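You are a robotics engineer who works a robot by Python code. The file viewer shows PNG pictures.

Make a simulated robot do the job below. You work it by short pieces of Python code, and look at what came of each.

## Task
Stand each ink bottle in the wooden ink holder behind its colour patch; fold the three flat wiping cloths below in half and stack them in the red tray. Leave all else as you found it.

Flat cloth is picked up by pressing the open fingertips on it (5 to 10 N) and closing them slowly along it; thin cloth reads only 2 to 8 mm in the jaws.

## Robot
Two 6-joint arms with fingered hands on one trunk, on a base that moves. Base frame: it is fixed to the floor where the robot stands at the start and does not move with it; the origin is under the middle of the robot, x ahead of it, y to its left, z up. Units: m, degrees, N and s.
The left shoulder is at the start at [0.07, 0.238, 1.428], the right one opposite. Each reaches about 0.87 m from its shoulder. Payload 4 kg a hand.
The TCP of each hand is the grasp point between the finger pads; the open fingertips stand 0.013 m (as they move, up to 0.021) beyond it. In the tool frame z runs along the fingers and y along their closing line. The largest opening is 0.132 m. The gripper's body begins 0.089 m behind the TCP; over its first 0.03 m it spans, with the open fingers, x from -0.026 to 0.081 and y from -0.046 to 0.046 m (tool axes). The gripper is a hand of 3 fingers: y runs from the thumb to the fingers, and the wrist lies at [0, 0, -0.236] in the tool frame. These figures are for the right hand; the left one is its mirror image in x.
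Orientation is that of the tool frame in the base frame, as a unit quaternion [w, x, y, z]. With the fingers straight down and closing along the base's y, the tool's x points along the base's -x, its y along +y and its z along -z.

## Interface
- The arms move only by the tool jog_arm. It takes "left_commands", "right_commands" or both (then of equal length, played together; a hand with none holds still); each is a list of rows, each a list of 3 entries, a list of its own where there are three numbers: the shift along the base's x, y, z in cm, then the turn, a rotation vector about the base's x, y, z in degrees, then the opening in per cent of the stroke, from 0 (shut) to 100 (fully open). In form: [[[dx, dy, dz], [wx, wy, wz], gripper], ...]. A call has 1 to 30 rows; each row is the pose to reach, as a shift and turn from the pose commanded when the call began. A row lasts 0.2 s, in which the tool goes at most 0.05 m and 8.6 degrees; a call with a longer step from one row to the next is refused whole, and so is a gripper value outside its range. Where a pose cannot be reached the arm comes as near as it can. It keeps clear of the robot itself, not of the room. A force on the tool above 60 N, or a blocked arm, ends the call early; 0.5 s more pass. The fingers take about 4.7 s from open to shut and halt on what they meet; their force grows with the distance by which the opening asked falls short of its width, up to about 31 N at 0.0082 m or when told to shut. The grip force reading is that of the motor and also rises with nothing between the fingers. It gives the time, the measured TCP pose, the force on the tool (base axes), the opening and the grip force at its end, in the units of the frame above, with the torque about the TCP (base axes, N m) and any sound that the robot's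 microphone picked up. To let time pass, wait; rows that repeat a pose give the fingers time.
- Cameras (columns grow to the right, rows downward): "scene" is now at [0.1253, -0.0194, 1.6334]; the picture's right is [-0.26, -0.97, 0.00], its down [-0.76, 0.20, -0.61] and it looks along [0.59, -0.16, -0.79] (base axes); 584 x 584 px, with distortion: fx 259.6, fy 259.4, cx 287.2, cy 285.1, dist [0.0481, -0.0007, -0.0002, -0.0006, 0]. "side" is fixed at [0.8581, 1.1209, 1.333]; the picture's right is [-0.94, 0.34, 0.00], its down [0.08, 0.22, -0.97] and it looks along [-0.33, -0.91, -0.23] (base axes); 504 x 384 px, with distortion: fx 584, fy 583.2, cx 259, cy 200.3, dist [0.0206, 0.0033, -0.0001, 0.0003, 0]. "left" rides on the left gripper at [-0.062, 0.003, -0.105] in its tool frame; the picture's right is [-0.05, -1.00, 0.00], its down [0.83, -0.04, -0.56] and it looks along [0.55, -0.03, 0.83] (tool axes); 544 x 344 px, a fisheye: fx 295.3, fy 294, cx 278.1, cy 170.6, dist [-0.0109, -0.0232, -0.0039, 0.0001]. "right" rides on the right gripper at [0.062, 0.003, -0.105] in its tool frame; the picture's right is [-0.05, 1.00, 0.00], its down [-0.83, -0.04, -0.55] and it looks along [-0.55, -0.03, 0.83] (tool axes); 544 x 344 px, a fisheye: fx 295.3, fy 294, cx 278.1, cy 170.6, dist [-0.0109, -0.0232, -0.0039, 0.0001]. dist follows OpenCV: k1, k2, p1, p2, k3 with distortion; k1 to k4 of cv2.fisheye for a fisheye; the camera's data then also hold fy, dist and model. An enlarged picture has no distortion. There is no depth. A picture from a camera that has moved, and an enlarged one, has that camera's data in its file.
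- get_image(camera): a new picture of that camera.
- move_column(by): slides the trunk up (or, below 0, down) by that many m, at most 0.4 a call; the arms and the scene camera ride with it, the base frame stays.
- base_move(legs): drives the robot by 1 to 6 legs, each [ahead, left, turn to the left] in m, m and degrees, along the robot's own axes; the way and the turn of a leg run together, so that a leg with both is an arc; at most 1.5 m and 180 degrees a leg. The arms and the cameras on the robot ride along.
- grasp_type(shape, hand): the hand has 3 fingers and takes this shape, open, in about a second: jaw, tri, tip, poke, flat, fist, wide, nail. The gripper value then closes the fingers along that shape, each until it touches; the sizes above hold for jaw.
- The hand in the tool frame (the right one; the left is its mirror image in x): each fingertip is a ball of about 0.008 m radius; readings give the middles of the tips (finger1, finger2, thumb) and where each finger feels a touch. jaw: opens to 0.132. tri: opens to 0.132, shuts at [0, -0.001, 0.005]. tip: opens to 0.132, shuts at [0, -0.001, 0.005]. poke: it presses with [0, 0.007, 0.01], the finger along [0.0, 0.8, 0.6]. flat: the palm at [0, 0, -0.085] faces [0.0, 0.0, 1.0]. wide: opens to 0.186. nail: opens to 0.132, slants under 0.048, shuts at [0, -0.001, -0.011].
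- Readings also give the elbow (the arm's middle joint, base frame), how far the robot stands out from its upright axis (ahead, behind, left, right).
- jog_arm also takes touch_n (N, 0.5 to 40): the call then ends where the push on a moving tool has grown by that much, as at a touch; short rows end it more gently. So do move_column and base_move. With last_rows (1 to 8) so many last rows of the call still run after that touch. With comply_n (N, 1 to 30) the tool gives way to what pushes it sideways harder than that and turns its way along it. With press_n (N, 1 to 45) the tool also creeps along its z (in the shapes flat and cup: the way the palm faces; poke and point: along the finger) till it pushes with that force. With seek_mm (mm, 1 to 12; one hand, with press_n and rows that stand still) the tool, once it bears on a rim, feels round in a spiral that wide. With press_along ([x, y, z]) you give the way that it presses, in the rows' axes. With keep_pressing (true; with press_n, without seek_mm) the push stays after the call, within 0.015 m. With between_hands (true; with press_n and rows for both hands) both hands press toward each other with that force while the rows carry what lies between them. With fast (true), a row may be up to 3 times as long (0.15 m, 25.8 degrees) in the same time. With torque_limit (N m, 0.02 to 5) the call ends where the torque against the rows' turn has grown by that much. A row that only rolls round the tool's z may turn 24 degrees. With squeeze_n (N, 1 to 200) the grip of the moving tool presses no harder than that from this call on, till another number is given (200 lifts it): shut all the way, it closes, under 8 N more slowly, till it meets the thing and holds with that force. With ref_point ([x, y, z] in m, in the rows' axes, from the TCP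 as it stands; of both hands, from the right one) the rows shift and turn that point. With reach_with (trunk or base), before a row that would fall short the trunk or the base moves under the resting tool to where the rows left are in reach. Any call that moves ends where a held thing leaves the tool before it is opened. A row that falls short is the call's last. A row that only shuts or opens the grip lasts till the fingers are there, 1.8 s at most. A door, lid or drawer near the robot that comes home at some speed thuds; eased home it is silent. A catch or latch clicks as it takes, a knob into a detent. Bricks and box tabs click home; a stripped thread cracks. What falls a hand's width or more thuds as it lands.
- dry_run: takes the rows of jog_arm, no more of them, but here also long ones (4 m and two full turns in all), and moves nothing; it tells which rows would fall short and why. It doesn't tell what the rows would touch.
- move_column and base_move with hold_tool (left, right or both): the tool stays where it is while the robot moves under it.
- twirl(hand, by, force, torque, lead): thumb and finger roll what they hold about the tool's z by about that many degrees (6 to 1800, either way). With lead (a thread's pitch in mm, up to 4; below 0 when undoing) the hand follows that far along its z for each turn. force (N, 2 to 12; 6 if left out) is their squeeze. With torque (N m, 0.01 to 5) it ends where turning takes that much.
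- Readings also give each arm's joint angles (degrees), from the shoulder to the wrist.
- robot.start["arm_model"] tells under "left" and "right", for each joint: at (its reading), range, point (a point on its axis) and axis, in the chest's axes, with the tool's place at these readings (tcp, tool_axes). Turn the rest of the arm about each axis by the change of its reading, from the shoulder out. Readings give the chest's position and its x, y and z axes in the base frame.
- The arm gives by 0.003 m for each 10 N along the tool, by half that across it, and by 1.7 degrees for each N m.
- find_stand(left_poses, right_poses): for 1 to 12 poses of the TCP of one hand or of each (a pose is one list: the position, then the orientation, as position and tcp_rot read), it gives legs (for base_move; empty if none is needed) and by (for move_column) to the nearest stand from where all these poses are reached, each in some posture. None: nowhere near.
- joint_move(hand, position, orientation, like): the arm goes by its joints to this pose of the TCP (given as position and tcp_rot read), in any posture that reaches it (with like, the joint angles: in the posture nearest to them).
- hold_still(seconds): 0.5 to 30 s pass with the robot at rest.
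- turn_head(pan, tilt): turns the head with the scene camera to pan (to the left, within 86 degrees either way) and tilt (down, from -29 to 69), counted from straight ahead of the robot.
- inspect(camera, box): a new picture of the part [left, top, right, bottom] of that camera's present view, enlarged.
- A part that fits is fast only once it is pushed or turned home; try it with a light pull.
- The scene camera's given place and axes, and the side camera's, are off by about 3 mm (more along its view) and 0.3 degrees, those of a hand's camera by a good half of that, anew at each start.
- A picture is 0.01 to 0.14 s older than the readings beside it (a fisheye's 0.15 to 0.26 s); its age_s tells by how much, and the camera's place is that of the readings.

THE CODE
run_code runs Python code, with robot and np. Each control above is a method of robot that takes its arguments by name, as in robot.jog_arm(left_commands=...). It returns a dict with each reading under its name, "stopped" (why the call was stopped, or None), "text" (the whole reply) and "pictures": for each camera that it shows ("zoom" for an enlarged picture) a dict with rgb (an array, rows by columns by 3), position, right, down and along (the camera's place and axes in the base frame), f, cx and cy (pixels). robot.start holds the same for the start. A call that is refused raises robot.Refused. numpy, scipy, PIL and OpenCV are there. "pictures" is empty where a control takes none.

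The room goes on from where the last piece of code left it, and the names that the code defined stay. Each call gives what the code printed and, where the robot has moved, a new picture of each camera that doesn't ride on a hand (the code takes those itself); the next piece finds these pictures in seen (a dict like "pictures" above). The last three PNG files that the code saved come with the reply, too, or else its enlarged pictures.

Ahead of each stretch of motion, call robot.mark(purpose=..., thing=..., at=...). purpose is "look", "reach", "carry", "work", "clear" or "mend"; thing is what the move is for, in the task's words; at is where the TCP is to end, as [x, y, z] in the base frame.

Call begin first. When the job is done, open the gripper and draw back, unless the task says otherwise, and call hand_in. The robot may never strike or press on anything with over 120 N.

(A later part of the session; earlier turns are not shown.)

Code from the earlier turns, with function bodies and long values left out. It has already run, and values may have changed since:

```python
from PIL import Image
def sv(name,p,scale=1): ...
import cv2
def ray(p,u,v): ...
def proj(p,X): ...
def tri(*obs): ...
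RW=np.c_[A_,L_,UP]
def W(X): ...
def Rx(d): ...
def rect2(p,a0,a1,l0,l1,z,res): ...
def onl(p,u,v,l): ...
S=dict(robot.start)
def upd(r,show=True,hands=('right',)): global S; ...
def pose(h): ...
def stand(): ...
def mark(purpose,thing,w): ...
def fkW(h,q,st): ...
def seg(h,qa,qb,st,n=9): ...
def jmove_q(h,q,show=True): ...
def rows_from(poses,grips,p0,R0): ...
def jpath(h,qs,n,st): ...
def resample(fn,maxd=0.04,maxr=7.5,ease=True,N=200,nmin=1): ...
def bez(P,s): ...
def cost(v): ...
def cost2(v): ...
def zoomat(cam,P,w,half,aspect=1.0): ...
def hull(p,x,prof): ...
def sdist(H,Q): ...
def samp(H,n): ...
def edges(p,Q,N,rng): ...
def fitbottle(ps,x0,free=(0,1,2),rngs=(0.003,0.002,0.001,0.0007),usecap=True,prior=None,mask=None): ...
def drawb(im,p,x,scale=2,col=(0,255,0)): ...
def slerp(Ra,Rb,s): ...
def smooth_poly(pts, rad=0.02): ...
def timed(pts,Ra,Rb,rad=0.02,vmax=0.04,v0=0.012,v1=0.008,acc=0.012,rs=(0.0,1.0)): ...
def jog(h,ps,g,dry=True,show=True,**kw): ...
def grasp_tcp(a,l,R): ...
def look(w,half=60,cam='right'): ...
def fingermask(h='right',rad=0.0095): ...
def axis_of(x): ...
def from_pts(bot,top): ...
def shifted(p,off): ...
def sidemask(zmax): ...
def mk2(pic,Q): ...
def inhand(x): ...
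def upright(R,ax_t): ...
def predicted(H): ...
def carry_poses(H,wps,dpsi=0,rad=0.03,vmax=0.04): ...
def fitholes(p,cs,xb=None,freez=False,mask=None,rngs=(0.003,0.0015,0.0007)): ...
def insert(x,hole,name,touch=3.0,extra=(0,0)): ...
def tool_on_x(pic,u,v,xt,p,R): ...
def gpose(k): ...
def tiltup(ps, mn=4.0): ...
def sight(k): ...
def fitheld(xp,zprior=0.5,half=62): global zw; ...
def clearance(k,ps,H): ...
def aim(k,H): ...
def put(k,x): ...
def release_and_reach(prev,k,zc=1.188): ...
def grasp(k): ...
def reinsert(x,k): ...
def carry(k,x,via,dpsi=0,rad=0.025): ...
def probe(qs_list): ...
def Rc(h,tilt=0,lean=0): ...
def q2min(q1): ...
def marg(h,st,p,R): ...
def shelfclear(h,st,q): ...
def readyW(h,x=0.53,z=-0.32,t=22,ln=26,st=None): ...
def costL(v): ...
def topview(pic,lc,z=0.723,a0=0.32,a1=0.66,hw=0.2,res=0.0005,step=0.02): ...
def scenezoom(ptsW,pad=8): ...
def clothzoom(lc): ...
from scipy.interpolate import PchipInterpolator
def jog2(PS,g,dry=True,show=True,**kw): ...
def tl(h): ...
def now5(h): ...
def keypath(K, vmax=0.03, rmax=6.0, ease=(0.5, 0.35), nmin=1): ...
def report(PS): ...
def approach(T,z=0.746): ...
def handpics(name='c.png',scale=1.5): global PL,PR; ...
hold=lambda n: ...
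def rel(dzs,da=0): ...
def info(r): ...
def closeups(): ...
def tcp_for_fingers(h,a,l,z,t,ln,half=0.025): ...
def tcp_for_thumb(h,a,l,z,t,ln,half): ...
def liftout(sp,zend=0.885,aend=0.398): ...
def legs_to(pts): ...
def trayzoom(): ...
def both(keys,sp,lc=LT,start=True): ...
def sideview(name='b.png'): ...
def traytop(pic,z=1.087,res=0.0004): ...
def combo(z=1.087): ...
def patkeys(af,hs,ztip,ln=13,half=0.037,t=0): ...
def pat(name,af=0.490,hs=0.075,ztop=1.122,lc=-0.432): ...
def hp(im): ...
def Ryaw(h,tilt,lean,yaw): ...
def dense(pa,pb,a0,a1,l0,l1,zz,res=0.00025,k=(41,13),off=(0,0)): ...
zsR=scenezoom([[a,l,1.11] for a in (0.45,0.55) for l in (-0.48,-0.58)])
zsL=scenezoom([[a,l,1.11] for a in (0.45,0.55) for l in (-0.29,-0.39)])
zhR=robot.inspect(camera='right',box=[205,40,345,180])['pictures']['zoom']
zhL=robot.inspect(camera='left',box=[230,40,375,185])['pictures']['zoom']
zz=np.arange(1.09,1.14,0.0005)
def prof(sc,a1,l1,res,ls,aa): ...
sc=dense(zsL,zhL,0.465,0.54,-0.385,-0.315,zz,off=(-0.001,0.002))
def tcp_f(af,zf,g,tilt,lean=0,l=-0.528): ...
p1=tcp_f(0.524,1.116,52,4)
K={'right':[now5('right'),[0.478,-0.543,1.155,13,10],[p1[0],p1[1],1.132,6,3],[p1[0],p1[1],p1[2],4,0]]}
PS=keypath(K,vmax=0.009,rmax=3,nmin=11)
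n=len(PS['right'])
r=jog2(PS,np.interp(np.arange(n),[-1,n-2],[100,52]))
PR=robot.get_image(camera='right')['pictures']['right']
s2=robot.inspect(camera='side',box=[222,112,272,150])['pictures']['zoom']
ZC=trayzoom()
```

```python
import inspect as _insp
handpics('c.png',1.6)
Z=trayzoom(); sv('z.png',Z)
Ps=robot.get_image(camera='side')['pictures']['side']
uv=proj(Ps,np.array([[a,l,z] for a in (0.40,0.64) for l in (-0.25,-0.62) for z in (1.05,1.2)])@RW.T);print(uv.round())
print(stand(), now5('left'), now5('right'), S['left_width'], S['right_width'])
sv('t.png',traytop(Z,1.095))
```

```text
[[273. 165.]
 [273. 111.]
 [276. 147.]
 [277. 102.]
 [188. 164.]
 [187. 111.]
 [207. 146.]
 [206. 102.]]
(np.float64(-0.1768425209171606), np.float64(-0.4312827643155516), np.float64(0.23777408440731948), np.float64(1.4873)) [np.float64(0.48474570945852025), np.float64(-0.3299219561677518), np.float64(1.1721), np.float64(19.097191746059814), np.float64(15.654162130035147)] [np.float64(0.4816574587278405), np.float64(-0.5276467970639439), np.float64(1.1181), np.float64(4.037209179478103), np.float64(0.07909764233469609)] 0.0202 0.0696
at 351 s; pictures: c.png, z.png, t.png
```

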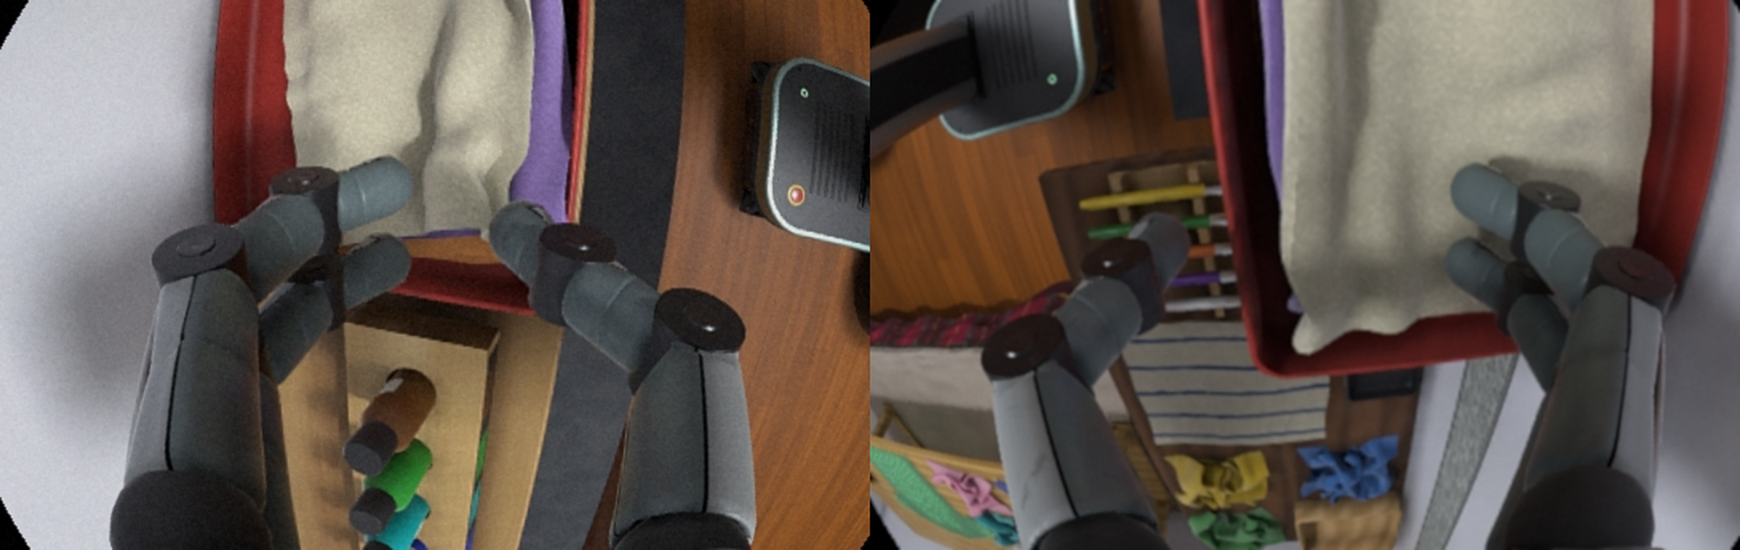

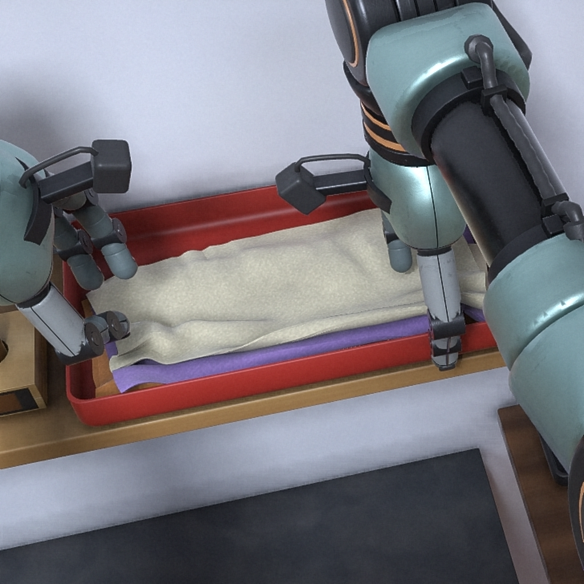

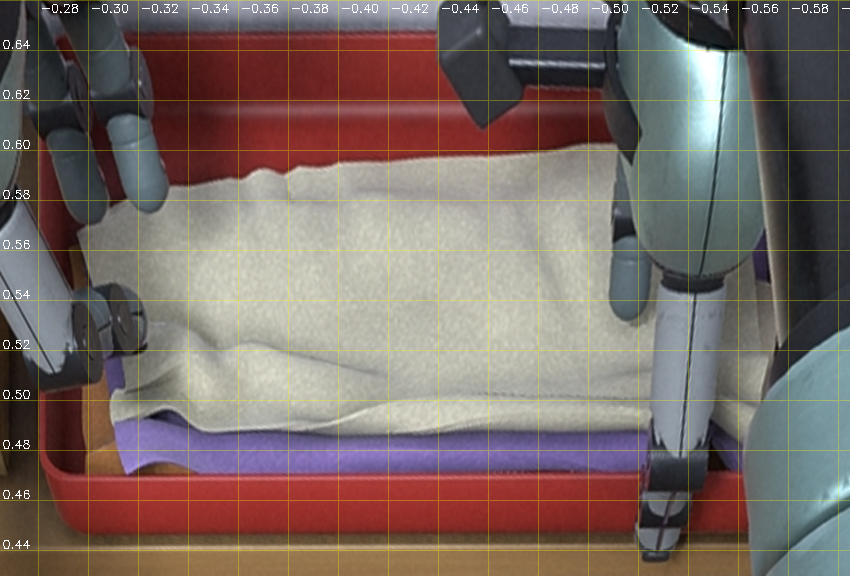

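```python
print({k:S[k] for k in S if 'right' in k and ('tip' in k or 'finger' in k or 'touch' in k)})
KF=np.array([(0.524,1.116,52,4),(0.5215,1.1075,50,4),(0.510,1.1105,41,3),(0.500,1.1135,33,2),(0.490,1.1175,25,1)])
d=np.r_[0,np.cumsum(np.hypot(np.diff(KF[:,0]),np.diff(KF[:,1])))]
t=np.linspace(0,d[-1],13)[1:]
V=PchipInterpolator(d,KF)(t)
PS={'right':[(tcp_f(v[0],v[1],v[2],v[3]),Rc('right',v[3],0)) for v in V]}
report(PS)
for v,(p,R) in zip(V,PS['right']):
    th=p+R@np.array([0,-(0.009+0.066*v[2]/100),0.004]);print(v.round(4),th.round(4))
```

```text
{'right_fingertips': [[0.0119, 0.042, 0.0051], [-0.0122, 0.0416, 0.0056], [-0.0004, -0.0451, 0.0039]], 'right_touch': [None, None, [0.0007, -0.0395, 0.0143]]}
right margin [8, 8, 8, 8, 8, 8, 8, 8, 8, 7, 7, 7] shelf mm [-10, -12, -12, -12, -11, -9, -8, -7, -6, -4, -3, -1]
[ 0.5235  1.1112 51.5945  4.    ] [ 0.4385 -0.528   1.1062]
[ 0.5223  1.108  50.6233  4.    ] [ 0.4386 -0.528   1.1032]
[ 0.5206  1.1076 49.2749  3.9661] [ 0.4387 -0.528   1.1029]
[ 0.5174  1.1084 46.8183  3.7153] [ 0.4387 -0.528   1.1042]
[ 0.5135  1.1095 43.7511  3.3388] [ 0.4388 -0.528   1.1061]
[ 0.5098  1.1106 40.8225  2.979 ] [ 0.4389 -0.528   1.1079]
[ 0.5064  1.1115 38.1391  2.6509] [ 0.4391 -0.528   1.1094]
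[ 0.5031  1.1125 35.4482  2.3098] [ 0.4393 -0.528   1.1109]
[ 0.4997  1.1136 32.7878  1.9735] [ 0.4395 -0.528   1.1125]
[ 0.4965  1.1148 30.1652  1.6457] [ 0.4396 -0.528   1.1142]
[ 0.4932  1.1161 27.5691  1.3211] [ 0.4398 -0.528   1.1159]
[ 0.49    1.1175 25.      1.    ] [ 0.44   -0.528   1.1176]
at 351 s; pictures: none, as the robot has not moved
```

```python
print(S['text'])
report({'right':[pose('right')]})
```

```text
t: 350.7
left_position: [0.3173, -0.4931, 1.1721]
left_tcp_rot: [0.211, 0.825, 0.523, -0.022]
left_wrist_force: [0.4, -0.8, 0.1]
left_moment: [0.11, 0.06, 0.0]
left_width: 0.0202
left_grasp_force: 0.0
left_shape: jaw
left_fingertips: [[-0.0118, 0.0185, 0.0054], [0.0119, 0.0175, 0.0048], [-0.0002, -0.019, 0.0038]]
left_joint angles: [40.3, -10.4, 0.0, 77.8, 6.1, -98.0, 4.7]
left_elbow: [0.007, -0.275, 1.266]
right_position: [0.2372, -0.6739, 1.1181]
right_tcp_rot: [0.029, 0.833, 0.552, 0.02]
right_wrist_force: [0.2, 0.2, 0.1]
right_moment: [-0.03, 0.04, -0.01]
right_width: 0.0696
right_grasp_force: 5.4
right_shape: jaw
right_fingertips: [[0.0119, 0.042, 0.0051], [-0.0122, 0.0416, 0.0056], [-0.0004, -0.0451, 0.0039]]
right_joint angles: [52.0, -14.6, 0.0, 49.2, -9.7, -97.8, 9.7]
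right_elbow: [-0.09, -0.6, 1.32]
right joints allow a turn about the tool's z of: [160.0, -180.0]
trunk travel left (down, up): [-0.934, 0.006]
robot x, y, heading: [-0.336, -0.3264, -22.9]
stands out: [0.73, 0.27, 0.3, 0.3]
chest position: [-0.3313, -0.3279, 1.4873]
chest axes: [[0.9221, -0.3869, -0.0036], [0.3869, 0.9221, -0.0002], [0.0034, -0.0012, 1.0]]
head pan, tilt: [-14.9, 52.0]
right margin [8] shelf mm [-5]
at 351 s; pictures: none, as the robot has not moved
```

```python
mark('mend','beige wiping cloth',PS['right'][-1][0])
r=jog2(PS,{'right':V[:,2]});info(r)
handpics('c.png',1.6)
Z=trayzoom(); sv('z.png',Z)
sv('r.png',robot.inspect(camera='right',box=[150,40,450,300])['pictures']['zoom'])
```

```text
t 353.9 stopped None
  right W [ 0.4659 -0.5276  1.1222] F [0.1 0.1 0.5] w 0.0329 gf 0.1 q [50.8, -15.0, 0.0, 52.2, -10.1, -102.1, 9.5]
    right err mm [0.5 0.4 0.1] deg [-0.1 -0.4 -0. ] rows 12
['left_fingertips: [[-0.0118, 0.0185, 0.0054], [0.0119, 0.0175, 0.0048], [-0.0002, -0.019, 0.0038]]', 'right_fingertips: [[0.0115, 0.0223, 0.005], [-0.0116, 0.0226, 0.0053], [-0.0006, -0.0237, 0.0042]]']
at 354 s; pictures: scene, side, c.png, z.png, r.png
```

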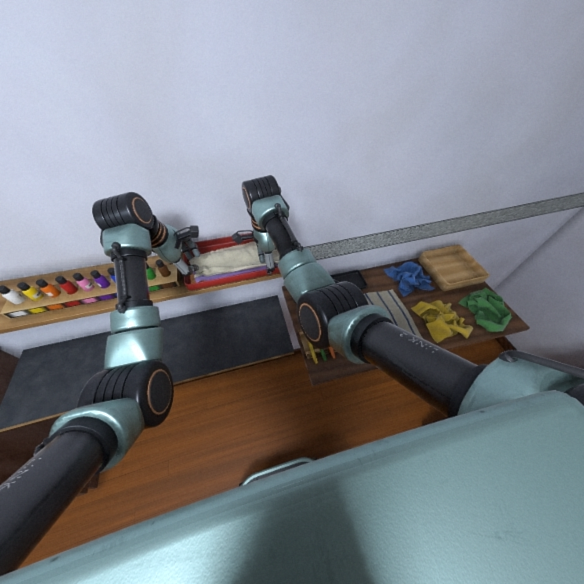

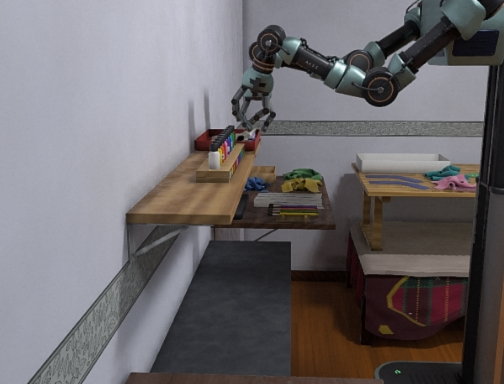

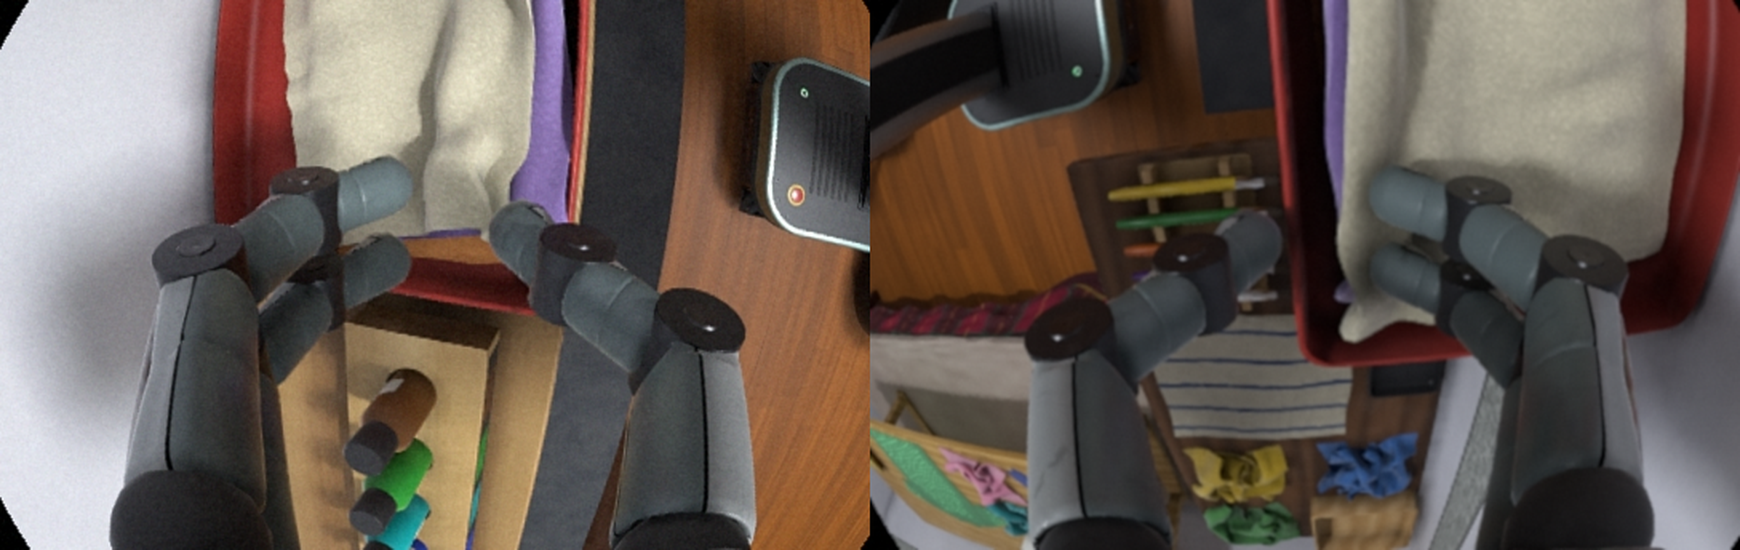

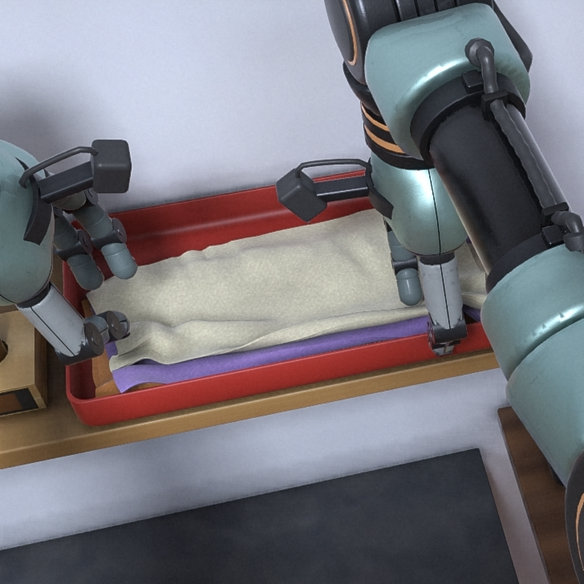

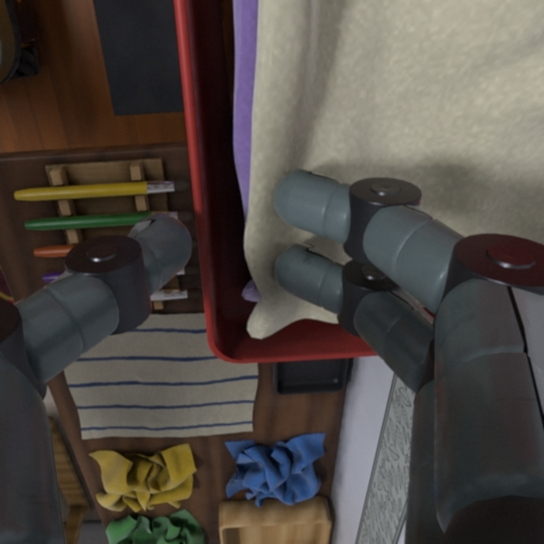

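```python
ZL=robot.inspect(camera='left',box=[200,20,400,200])['pictures']['zoom']; sv('l.png',ZL,1.4)
Zs=scenezoom([[a,l,z] for a in (0.46,0.54) for l in (-0.30,-0.40) for z in (1.10,1.13)]); sv('z.png',Zs,1.4)
print(ZL['rgb'].shape,Zs['rgb'].shape)
def draw(p,pts,name,scale=1.4):
    im=Image.fromarray(p['rgb']).resize((int(p['rgb'].shape[1]*scale),int(p['rgb'].shape[0]*scale)),Image.LANCZOS)
    from PIL import ImageDraw
    d=ImageDraw.Draw(im);uv=proj(p,np.array(pts)@RW.T)*scale
    for i,(u,v) in enumerate(uv):
        d.ellipse([u-3,v-3,u+3,v+3],outline=(255,0,0));d.text((u+4,v-10),str(i),fill=(255,0,0))
    im.save(name)
pts=[[0.498,-0.32,1.126],[0.498,-0.338,1.126],[0.498,-0.36,1.122],[0.478,-0.338,1.112],[0.525,-0.338,1.10]]
draw(ZL,pts,'l.png');draw(Zs,pts,'z.png')
report({'left':[(np.array([0.499,-0.338,z]),Rc('left',t,ln)) for z,t,ln in [(1.15,6,2),(1.14,5,0),(1.123,2,0),(1.123,0,0),(1.123,-2,0)]]})
```

```text
(544, 544, 3) (584, 584, 3)
left margin [9, 8, 3, -99, -99] shelf mm [27, 17, 0, None, None]
at 354 s; pictures: l.png, z.png
```

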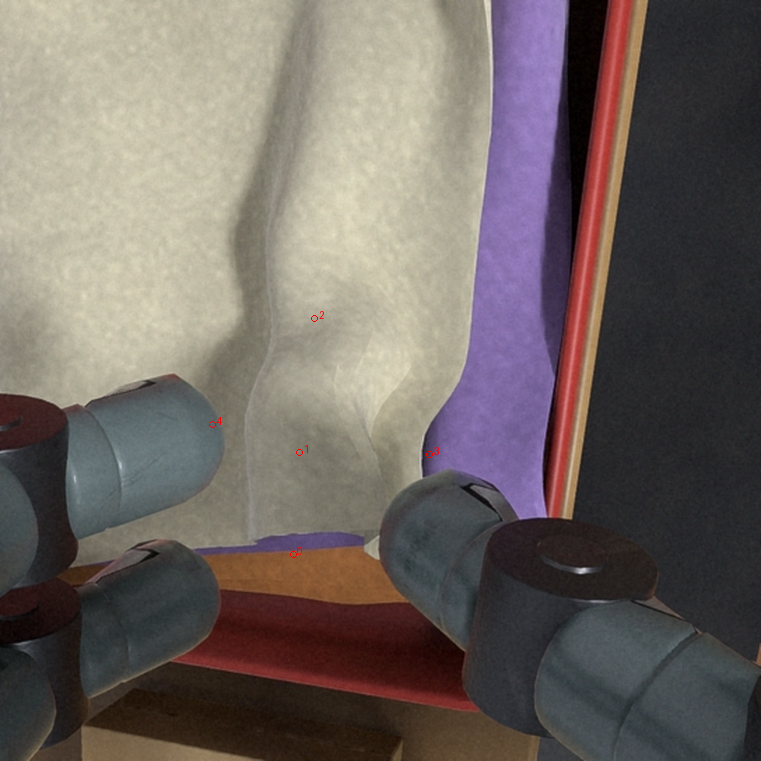

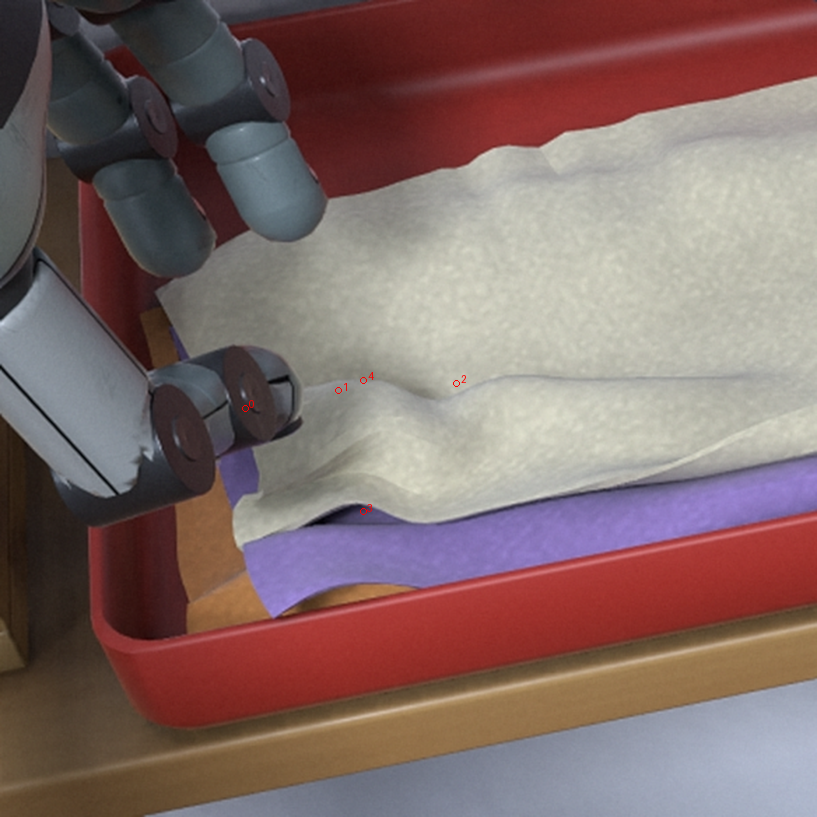

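```python
def tcp_sp(af,zf,g,tilt,l,h='right',off=0.0065):
    y=off+0.066*g/100;R=Rc(h,tilt,0);return np.array([af,l,zf])-R@np.array([0,y,0.005])
KR=np.array([(0.4915,1.1215,25,0.5),(0.4945,1.1236,25,0),(0.4965,1.1238,22,-0.5),(0.4975,1.1238,19,-1),(0.4975,1.1235,16,-1),(0.4975,1.1222,13,-1),(0.497,1.1208,10.5,-1),(0.497,1.1200,10.5,-1)])
Rr=[(tcp_sp(v[0],v[1],v[2],v[3],-0.528),Rc('right',v[3],0)) for v in KR]
for v,(p,R) in zip(KR,Rr): print((p+R@np.array([0,-(0.0075+0.066*v[2]/100),0.004])).round(4))
KL={'left':[now5('left'),[0.499,-0.334,1.152,9,6],[0.5055,-0.336,1.134,4.5,0.5],[0.5055,-0.336,1.1225,4,0]]}
Ll=keypath(KL,vmax=0.0095,rmax=4,nmin=8)['left'];print(len(Ll))
while len(Rr)<len(Ll): Rr=Rr+[Rr[-1]]
gr=list(KR[:,2])+[KR[-1,2]]*(len(Rr)-len(KR))
gl=[18,21]+[21]*(len(Ll)-2)
PS={'left':Ll,'right':Rr};report(PS)
```

```text
[ 0.4445 -0.528   1.1221]
[ 0.4475 -0.528   1.1246]
[ 0.4535 -0.528   1.1252]
[ 0.4584 -0.528   1.1255]
[ 0.4624 -0.528   1.1251]
[ 0.4664 -0.528   1.1237]
[ 0.4692 -0.528   1.1223]
[ 0.4692 -0.528   1.1215]
9
left margin [10, 10, 10, 10, 10, 9, 9, 6, 5] shelf mm [47, 43, 38, 32, 25, 17, 9, 2, -1]
right margin [8, 9, 9, 9, 9, 10, 9, 9, 9] shelf mm [3, 6, 6, 6, 6, 4, 3, 2, 2]
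at 354 s; pictures: none, as the robot has not moved
```

```python
mark('mend','beige wiping cloth',Rr[-1][0])
r=jog2(PS,{'left':gl,'right':gr},touch_n=8);info(r)
handpics('c.png',1.6)
ZL=robot.inspect(camera='left',box=[180,60,380,240])['pictures']['zoom'];ZR=robot.inspect(camera='right',box=[180,60,380,240])['pictures']['zoom']
sv('l.png',np.hstack([ZL['rgb'],ZR['rgb']]),1.4)
Z=trayzoom(); sv('z.png',Z,1.4)
```

```text
t 357.5 stopped None
  left W [ 0.5057 -0.3365  1.1223] F [ 0.8 -0.8  0.2] w 0.0276 gf 0.0 q [61.3, -13.9, 0.0, 32.9, -7.2, -90.7, 11.3]
  right W [ 0.4839 -0.5283  1.1252] F [-0.1  0.3  0.2] w 0.0139 gf 0.1 q [60.0, -13.3, 0.0, 35.9, -6.0, -97.5, 11.1]
    left err mm [ 0.2 -0.5 -0.2] deg [-0.2  0.2 -0.1] rows 9
    right err mm [ 0.2 -0.3 -0. ] deg [ 0.4  0.2 -0. ] rows 9
['left_fingertips: [[-0.0125, 0.0224, 0.0049], [0.0117, 0.0224, 0.005], [-0.0004, -0.0229, 0.0038]]', 'right_fingertips: [[0.0121, 0.0138, 0.0056], [-0.0114, 0.0141, 0.004], [-0.0005, -0.0157, 0.0043]]']
at 358 s; pictures: scene, side, c.png, l.png, z.png
```

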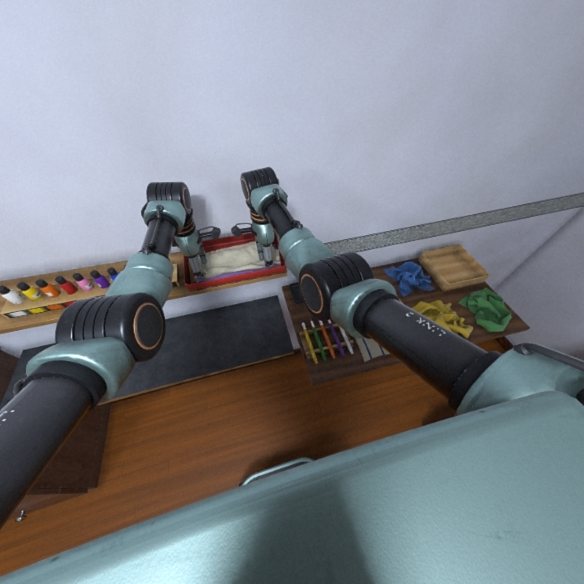

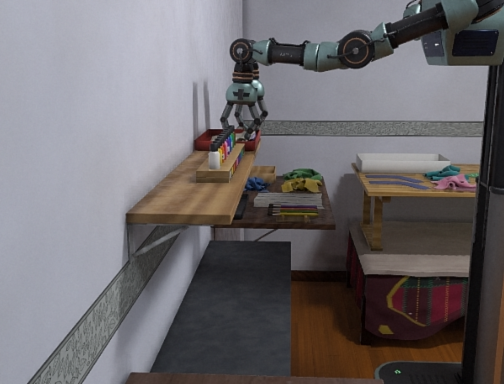

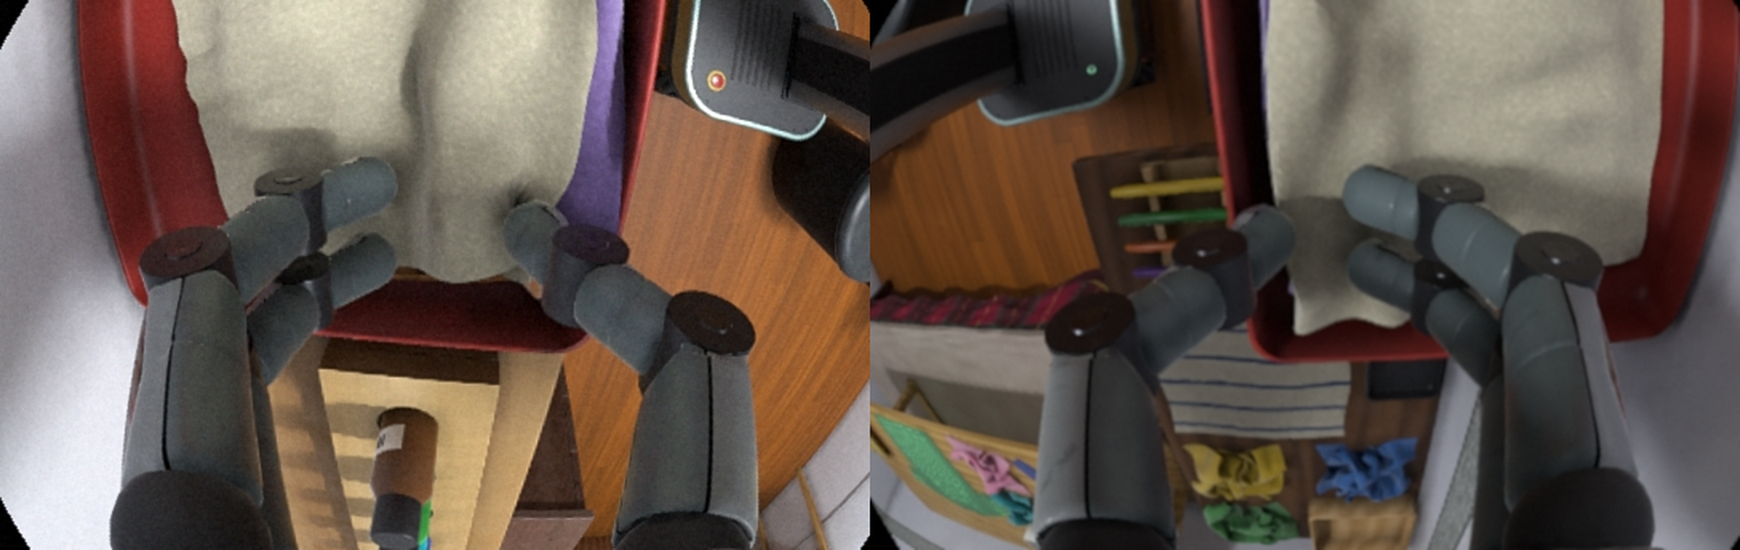

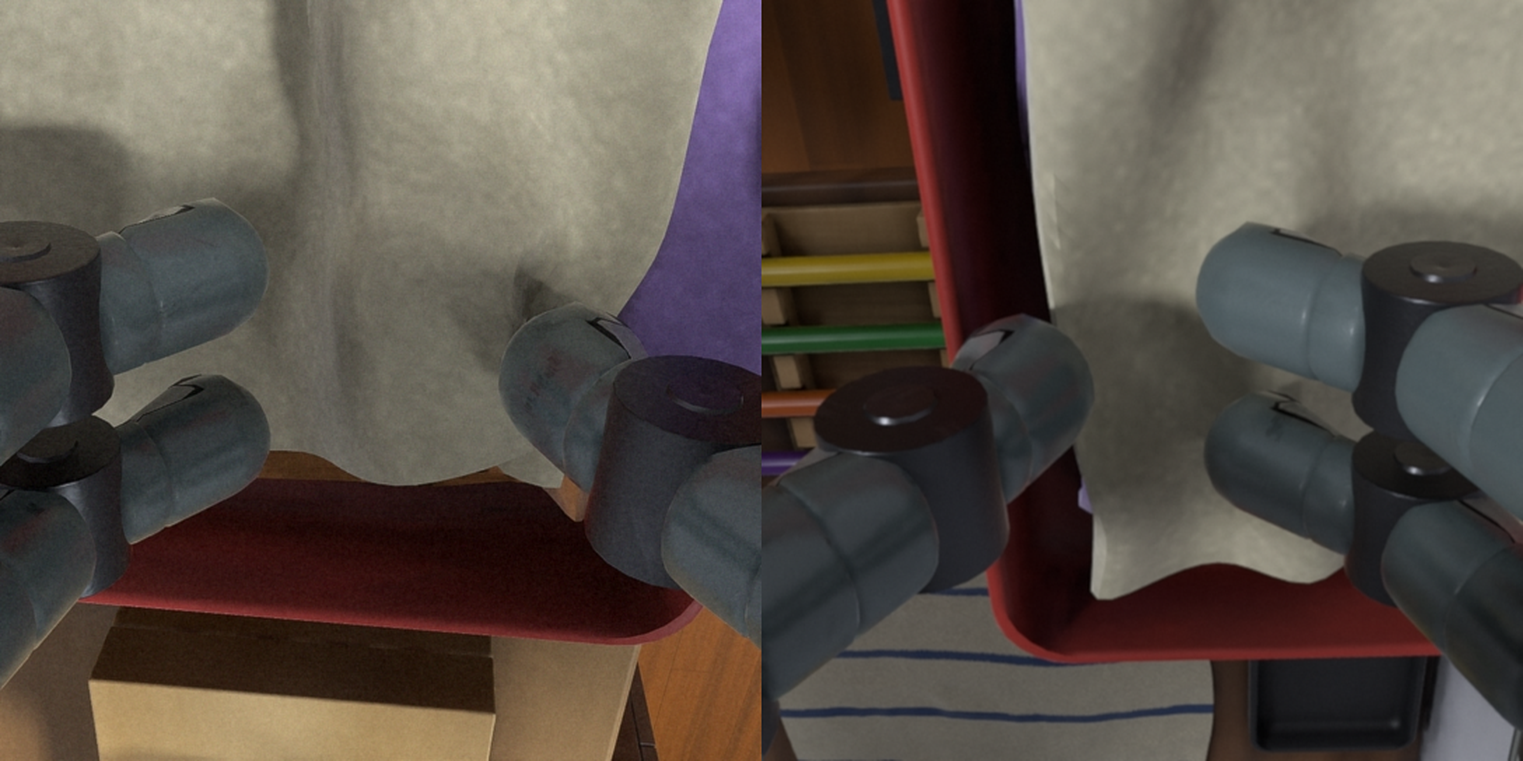

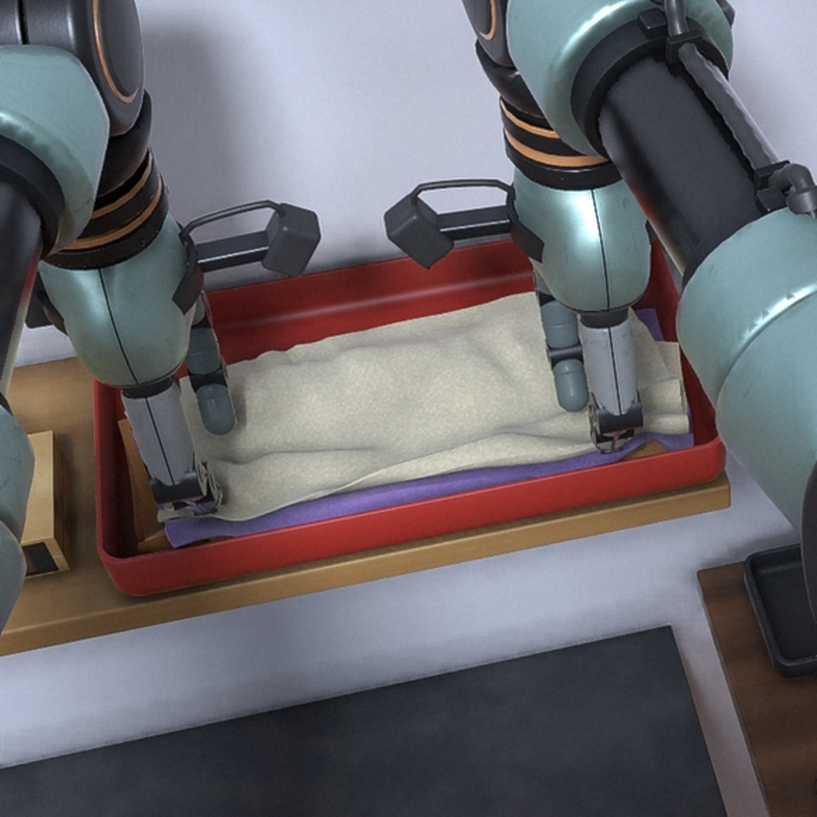

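```python
Zs=scenezoom([[a,l,z] for a in (0.455,0.54) for l in (-0.49,-0.585) for z in (1.10,1.125)],pad=3); sv('z.png',Zs,1.6)
sv('r.png',ZR,1.6)
p,R=pose('right');print([ (p+R@np.array(t)).round(4) for t in S['right_fingertips']])
```

```text
[array([ 0.4976, -0.5162,  1.1194]), array([ 0.4979, -0.5397,  1.1208]), array([ 0.4681, -0.5288,  1.1212])]
at 358 s; pictures: z.png, r.png
```

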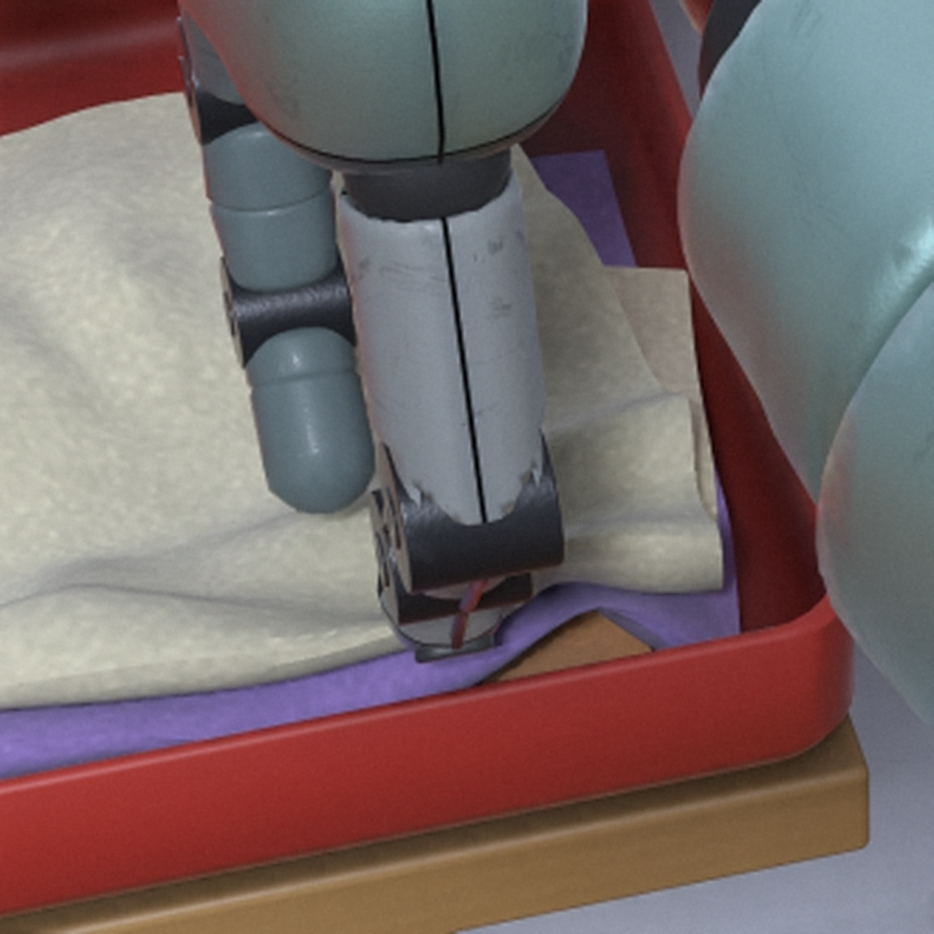

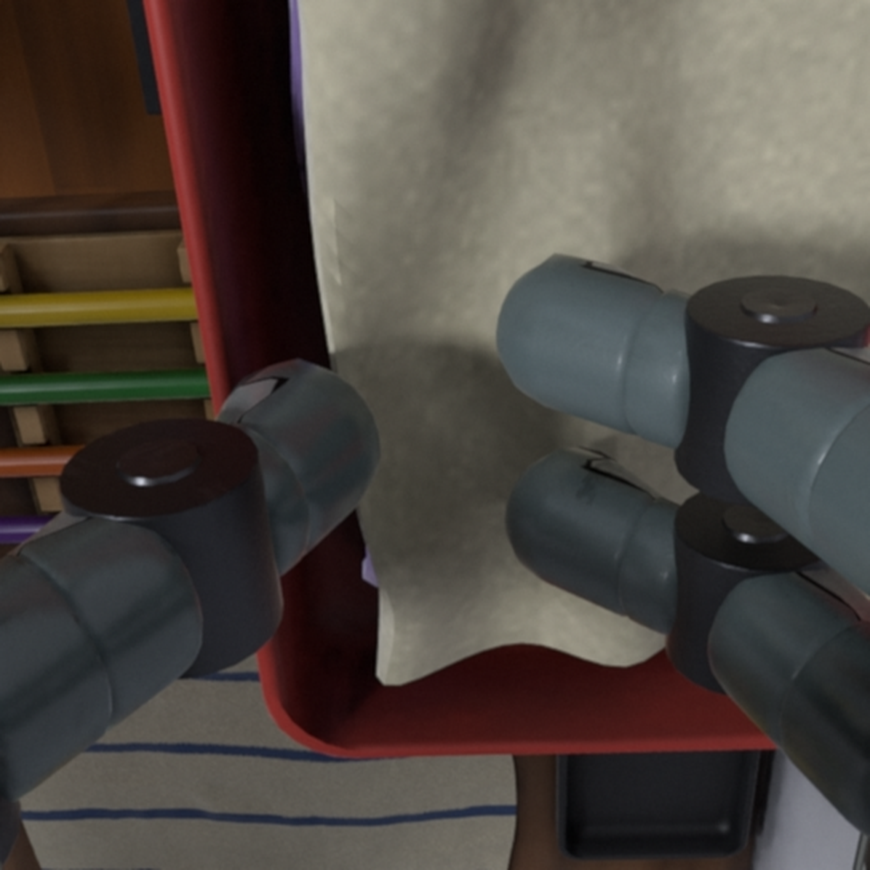

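```python
k=1.6
for nm,s,r_ in [('tab front',(722,589),(378,678)),('tab top',(718,520),(398,685)),('ridge',(690,398),(622,667)),('valley',(698,490),(525,645))]:
    X,e=tri((Zs,s[0]/k,s[1]/k),(ZR,r_[0]/k,r_[1]/k));print(nm,W(X).round(4),e)
# silhouettes of the fold front near the thumb: intersect in the a-z plane at l
def az(p,u,v,l): return onl(p,u,v,l)
for s in [(300,678),(380,662),(530,600),(570,583),(650,590)]:
    o,d=ray(Zs,s[0]/k,s[1]/k);o=W(o);d=W(d);print(s,[(o+d*(z-o[2])/d[2]).round(4) for z in (1.108,1.114,1.12)])
for s in [(305,120),(315,250),(332,360),(358,510),(378,590)]:
    o,d=ray(ZR,s[0]/k,s[1]/k);o=W(o);d=W(d);print(s,[(o+d*(z-o[2])/d[2]).round(4) for z in (1.108,1.114,1.12)])
```

```text
tab front [ 0.4735 -0.569   1.1063] [0.0033, 0.0033]
tab top [ 0.4779 -0.568   1.1128] [0.0005, 0.0005]
ridge [ 0.508  -0.5711  1.1065] [0.0005, 0.0005]
valley [ 0.4947 -0.5694  1.1023] [0.0013, 0.0013]
(300, 678) [array([ 0.4675, -0.5058,  1.108 ]), array([ 0.4621, -0.5052,  1.114 ]), array([ 0.4568, -0.5046,  1.12  ])]
(380, 662) [array([ 0.4676, -0.517 ,  1.108 ]), array([ 0.4622, -0.5164,  1.114 ]), array([ 0.4569, -0.5157,  1.12  ])]
(530, 600) [array([ 0.4736, -0.5396,  1.108 ]), array([ 0.4682, -0.5387,  1.114 ]), array([ 0.4628, -0.5378,  1.12  ])]
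(570, 583) [array([ 0.4753, -0.5457,  1.108 ]), array([ 0.4699, -0.5448,  1.114 ]), array([ 0.4645, -0.5438,  1.12  ])]
(650, 590) [array([ 0.4712, -0.5563,  1.108 ]), array([ 0.4658, -0.5552,  1.114 ]), array([ 0.4605, -0.5541,  1.12  ])]
(305, 120) [array([ 0.4729, -0.4968,  1.108 ]), array([ 0.4737, -0.4954,  1.114 ]), array([ 0.4745, -0.4939,  1.12  ])]
(315, 250) [array([ 0.4725, -0.5105,  1.108 ]), array([ 0.4734, -0.5084,  1.114 ]), array([ 0.4742, -0.5063,  1.12  ])]
(332, 360) [array([ 0.4731, -0.5236,  1.108 ]), array([ 0.4739, -0.5208,  1.114 ]), array([ 0.4747, -0.5181,  1.12  ])]
(358, 510) [array([ 0.4744, -0.5441,  1.108 ]), array([ 0.4752, -0.5403,  1.114 ]), array([ 0.4759, -0.5365,  1.12  ])]
(378, 590) [array([ 0.476 , -0.5564,  1.108 ]), array([ 0.4767, -0.552 ,  1.114 ]), array([ 0.4773, -0.5476,  1.12  ])]
at 358 s; pictures: none, as the robot has not moved
```

```python
gl=[18.5,15.5,12.5,9.5,6,3,0,0,0]
Ll=[]
for i,g in enumerate(gl):
    f=(21-g)/21
    Ll.append((np.array([0.5057-0.0100*f,-0.3365,1.1223-0.0022*min(1,2*f)]),Rc('left',4,0)))
Rr=keypath({'right':[now5('right'),[0.486,-0.530,1.142,4,4],[0.492,-0.538,1.160,12,16]]},vmax=0.02,rmax=5,nmin=9)['right']
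gr=np.linspace(10.5,32,10)[1:]
PS={'left':Ll,'right':Rr};report(PS)
mark('mend','beige wiping cloth',Ll[-1][0])
r=jog2(PS,{'left':gl,'right':gr});info(r)
handpics('c.png',1.6)
ZL=robot.inspect(camera='left',box=[180,60,380,240])['pictures']['zoom'];sv('l.png',ZL,1.4)
Z=trayzoom(); sv('z.png',Z,1.4)
```

```text
left margin [7, 8, 9, 9, 9, 9, 9, 9, 9] shelf mm [-1, -2, -3, -3, -3, -3, -3, -3, -3]
right margin [10, 10, 10, 11, 12, 13, 14, 15, 15] shelf mm [6, 14, 20, 24, 29, 32, 35, 37, 37]
t 360.6 stopped None
  left W [ 0.4947 -0.3362  1.1201] F [ 0.9 -0.7  0.3] w 0.0031 gf 30.5 q [56.8, -14.4, 0.0, 40.8, -8.4, -94.2, 10.6]
  right W [ 0.4912 -0.5377  1.16  ] F [-0.1  0.2  0. ] w 0.0415 gf 0.2 q [46.2, -7.8, 0.0, 66.7, 9.5, -99.7, 6.2]
    left err mm [-1.   0.3  0. ] deg [-0.3  0.1 -0.1] rows 9
    right err mm [-0.8  0.3 -0. ] deg [-0.   0.3  0.1] rows 9
['left_fingertips: [[-0.0121, 0.0014, 0.0005], [0.0125, 0.0057, 0.0032], [-0.0006, -0.0003, -0.0003]]', 'right_fingertips: [[0.0119, 0.0295, 0.0051], [-0.0116, 0.0295, 0.0049], [0.0001, -0.0296, 0.0044]]']
at 361 s; pictures: scene, side, c.png, l.png, z.png
```

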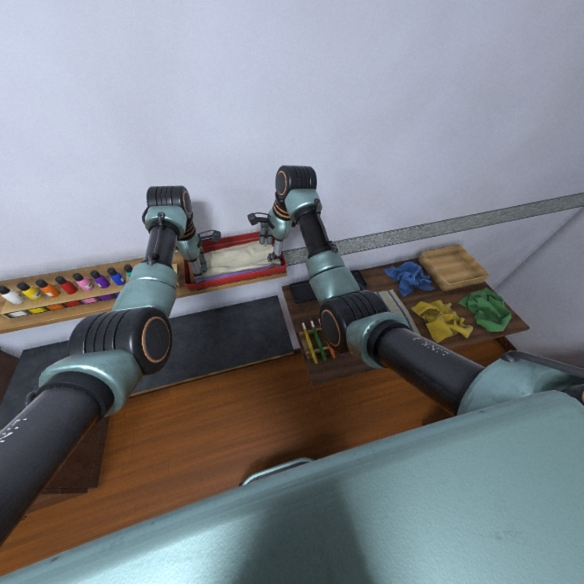

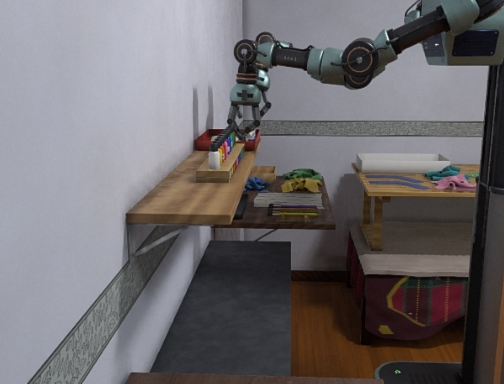

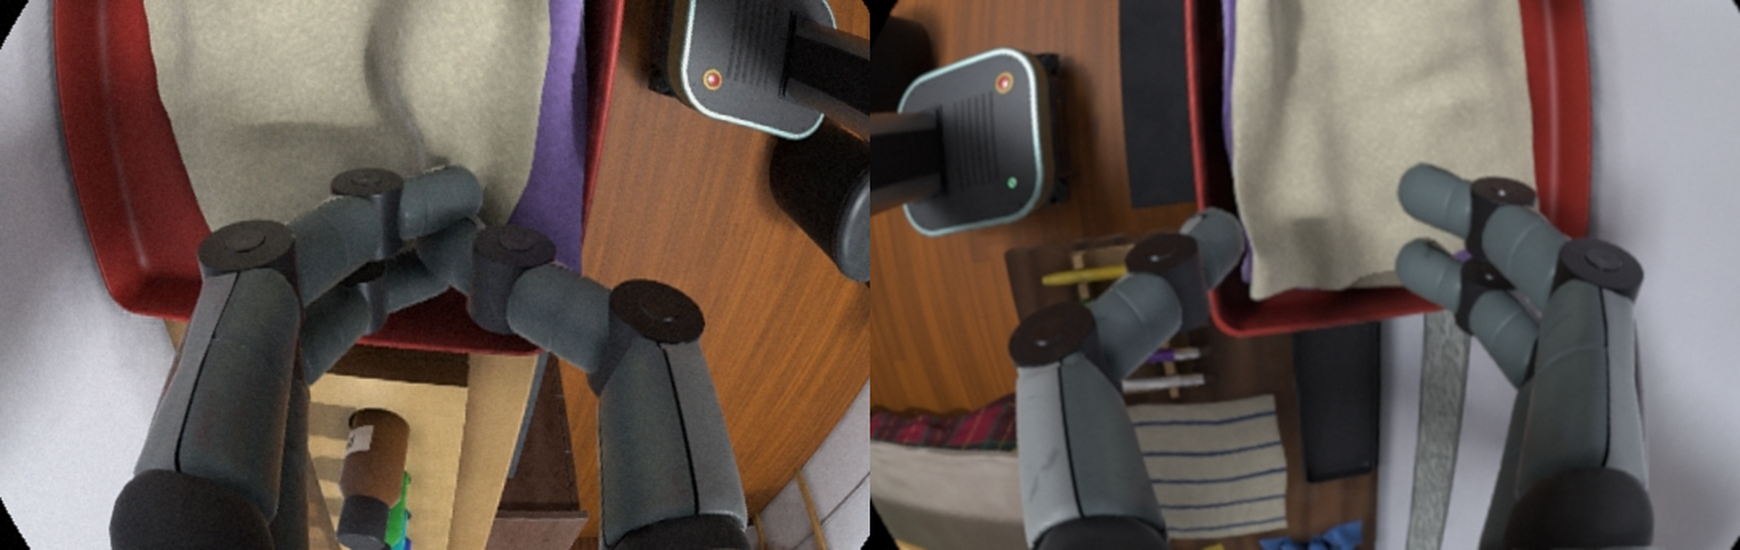

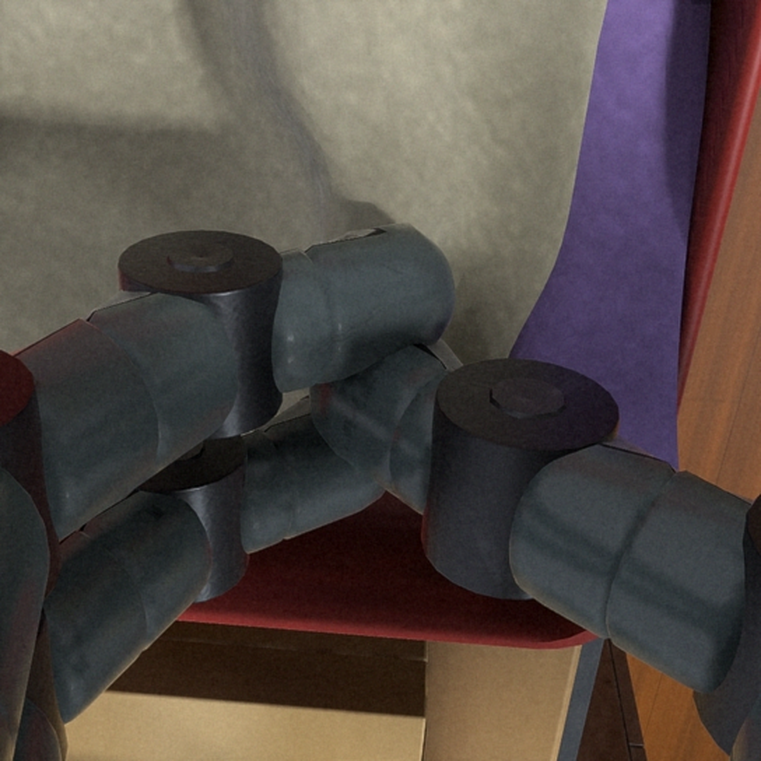

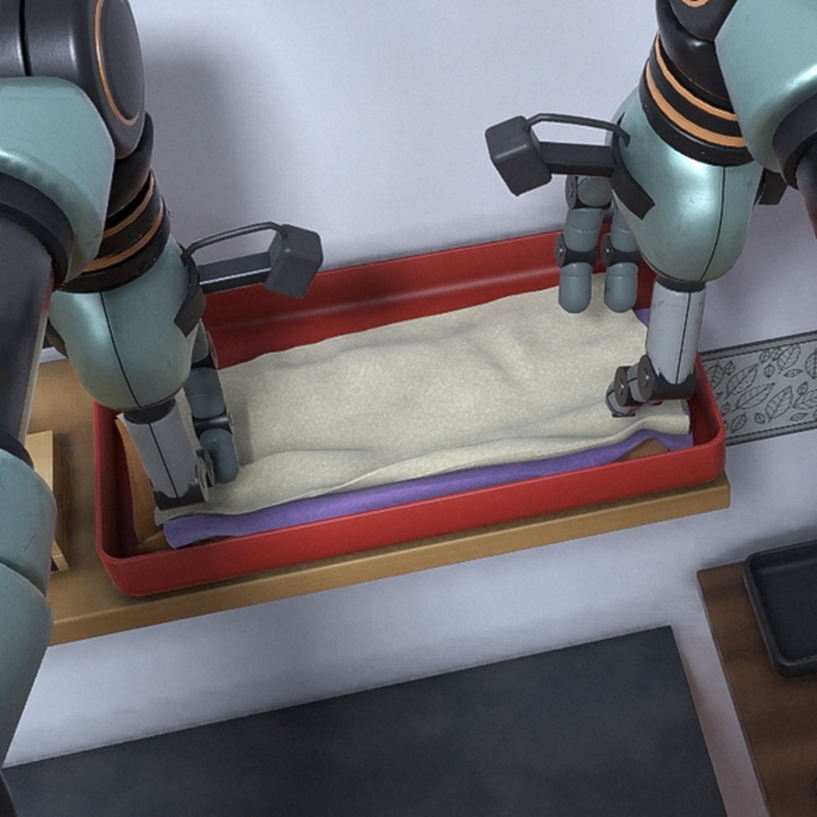

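```python
Z1=scenezoom([[a,l,z] for a in (0.455,0.54) for l in (-0.30,-0.44) for z in (1.10,1.125)],pad=3)
Z2=scenezoom([[a,l,z] for a in (0.455,0.54) for l in (-0.42,-0.58) for z in (1.10,1.125)],pad=3)
sv('z.png',np.hstack([Z1['rgb'],Z2['rgb']]),1.5)
```

```text
at 361 s; pictures: z.png
```

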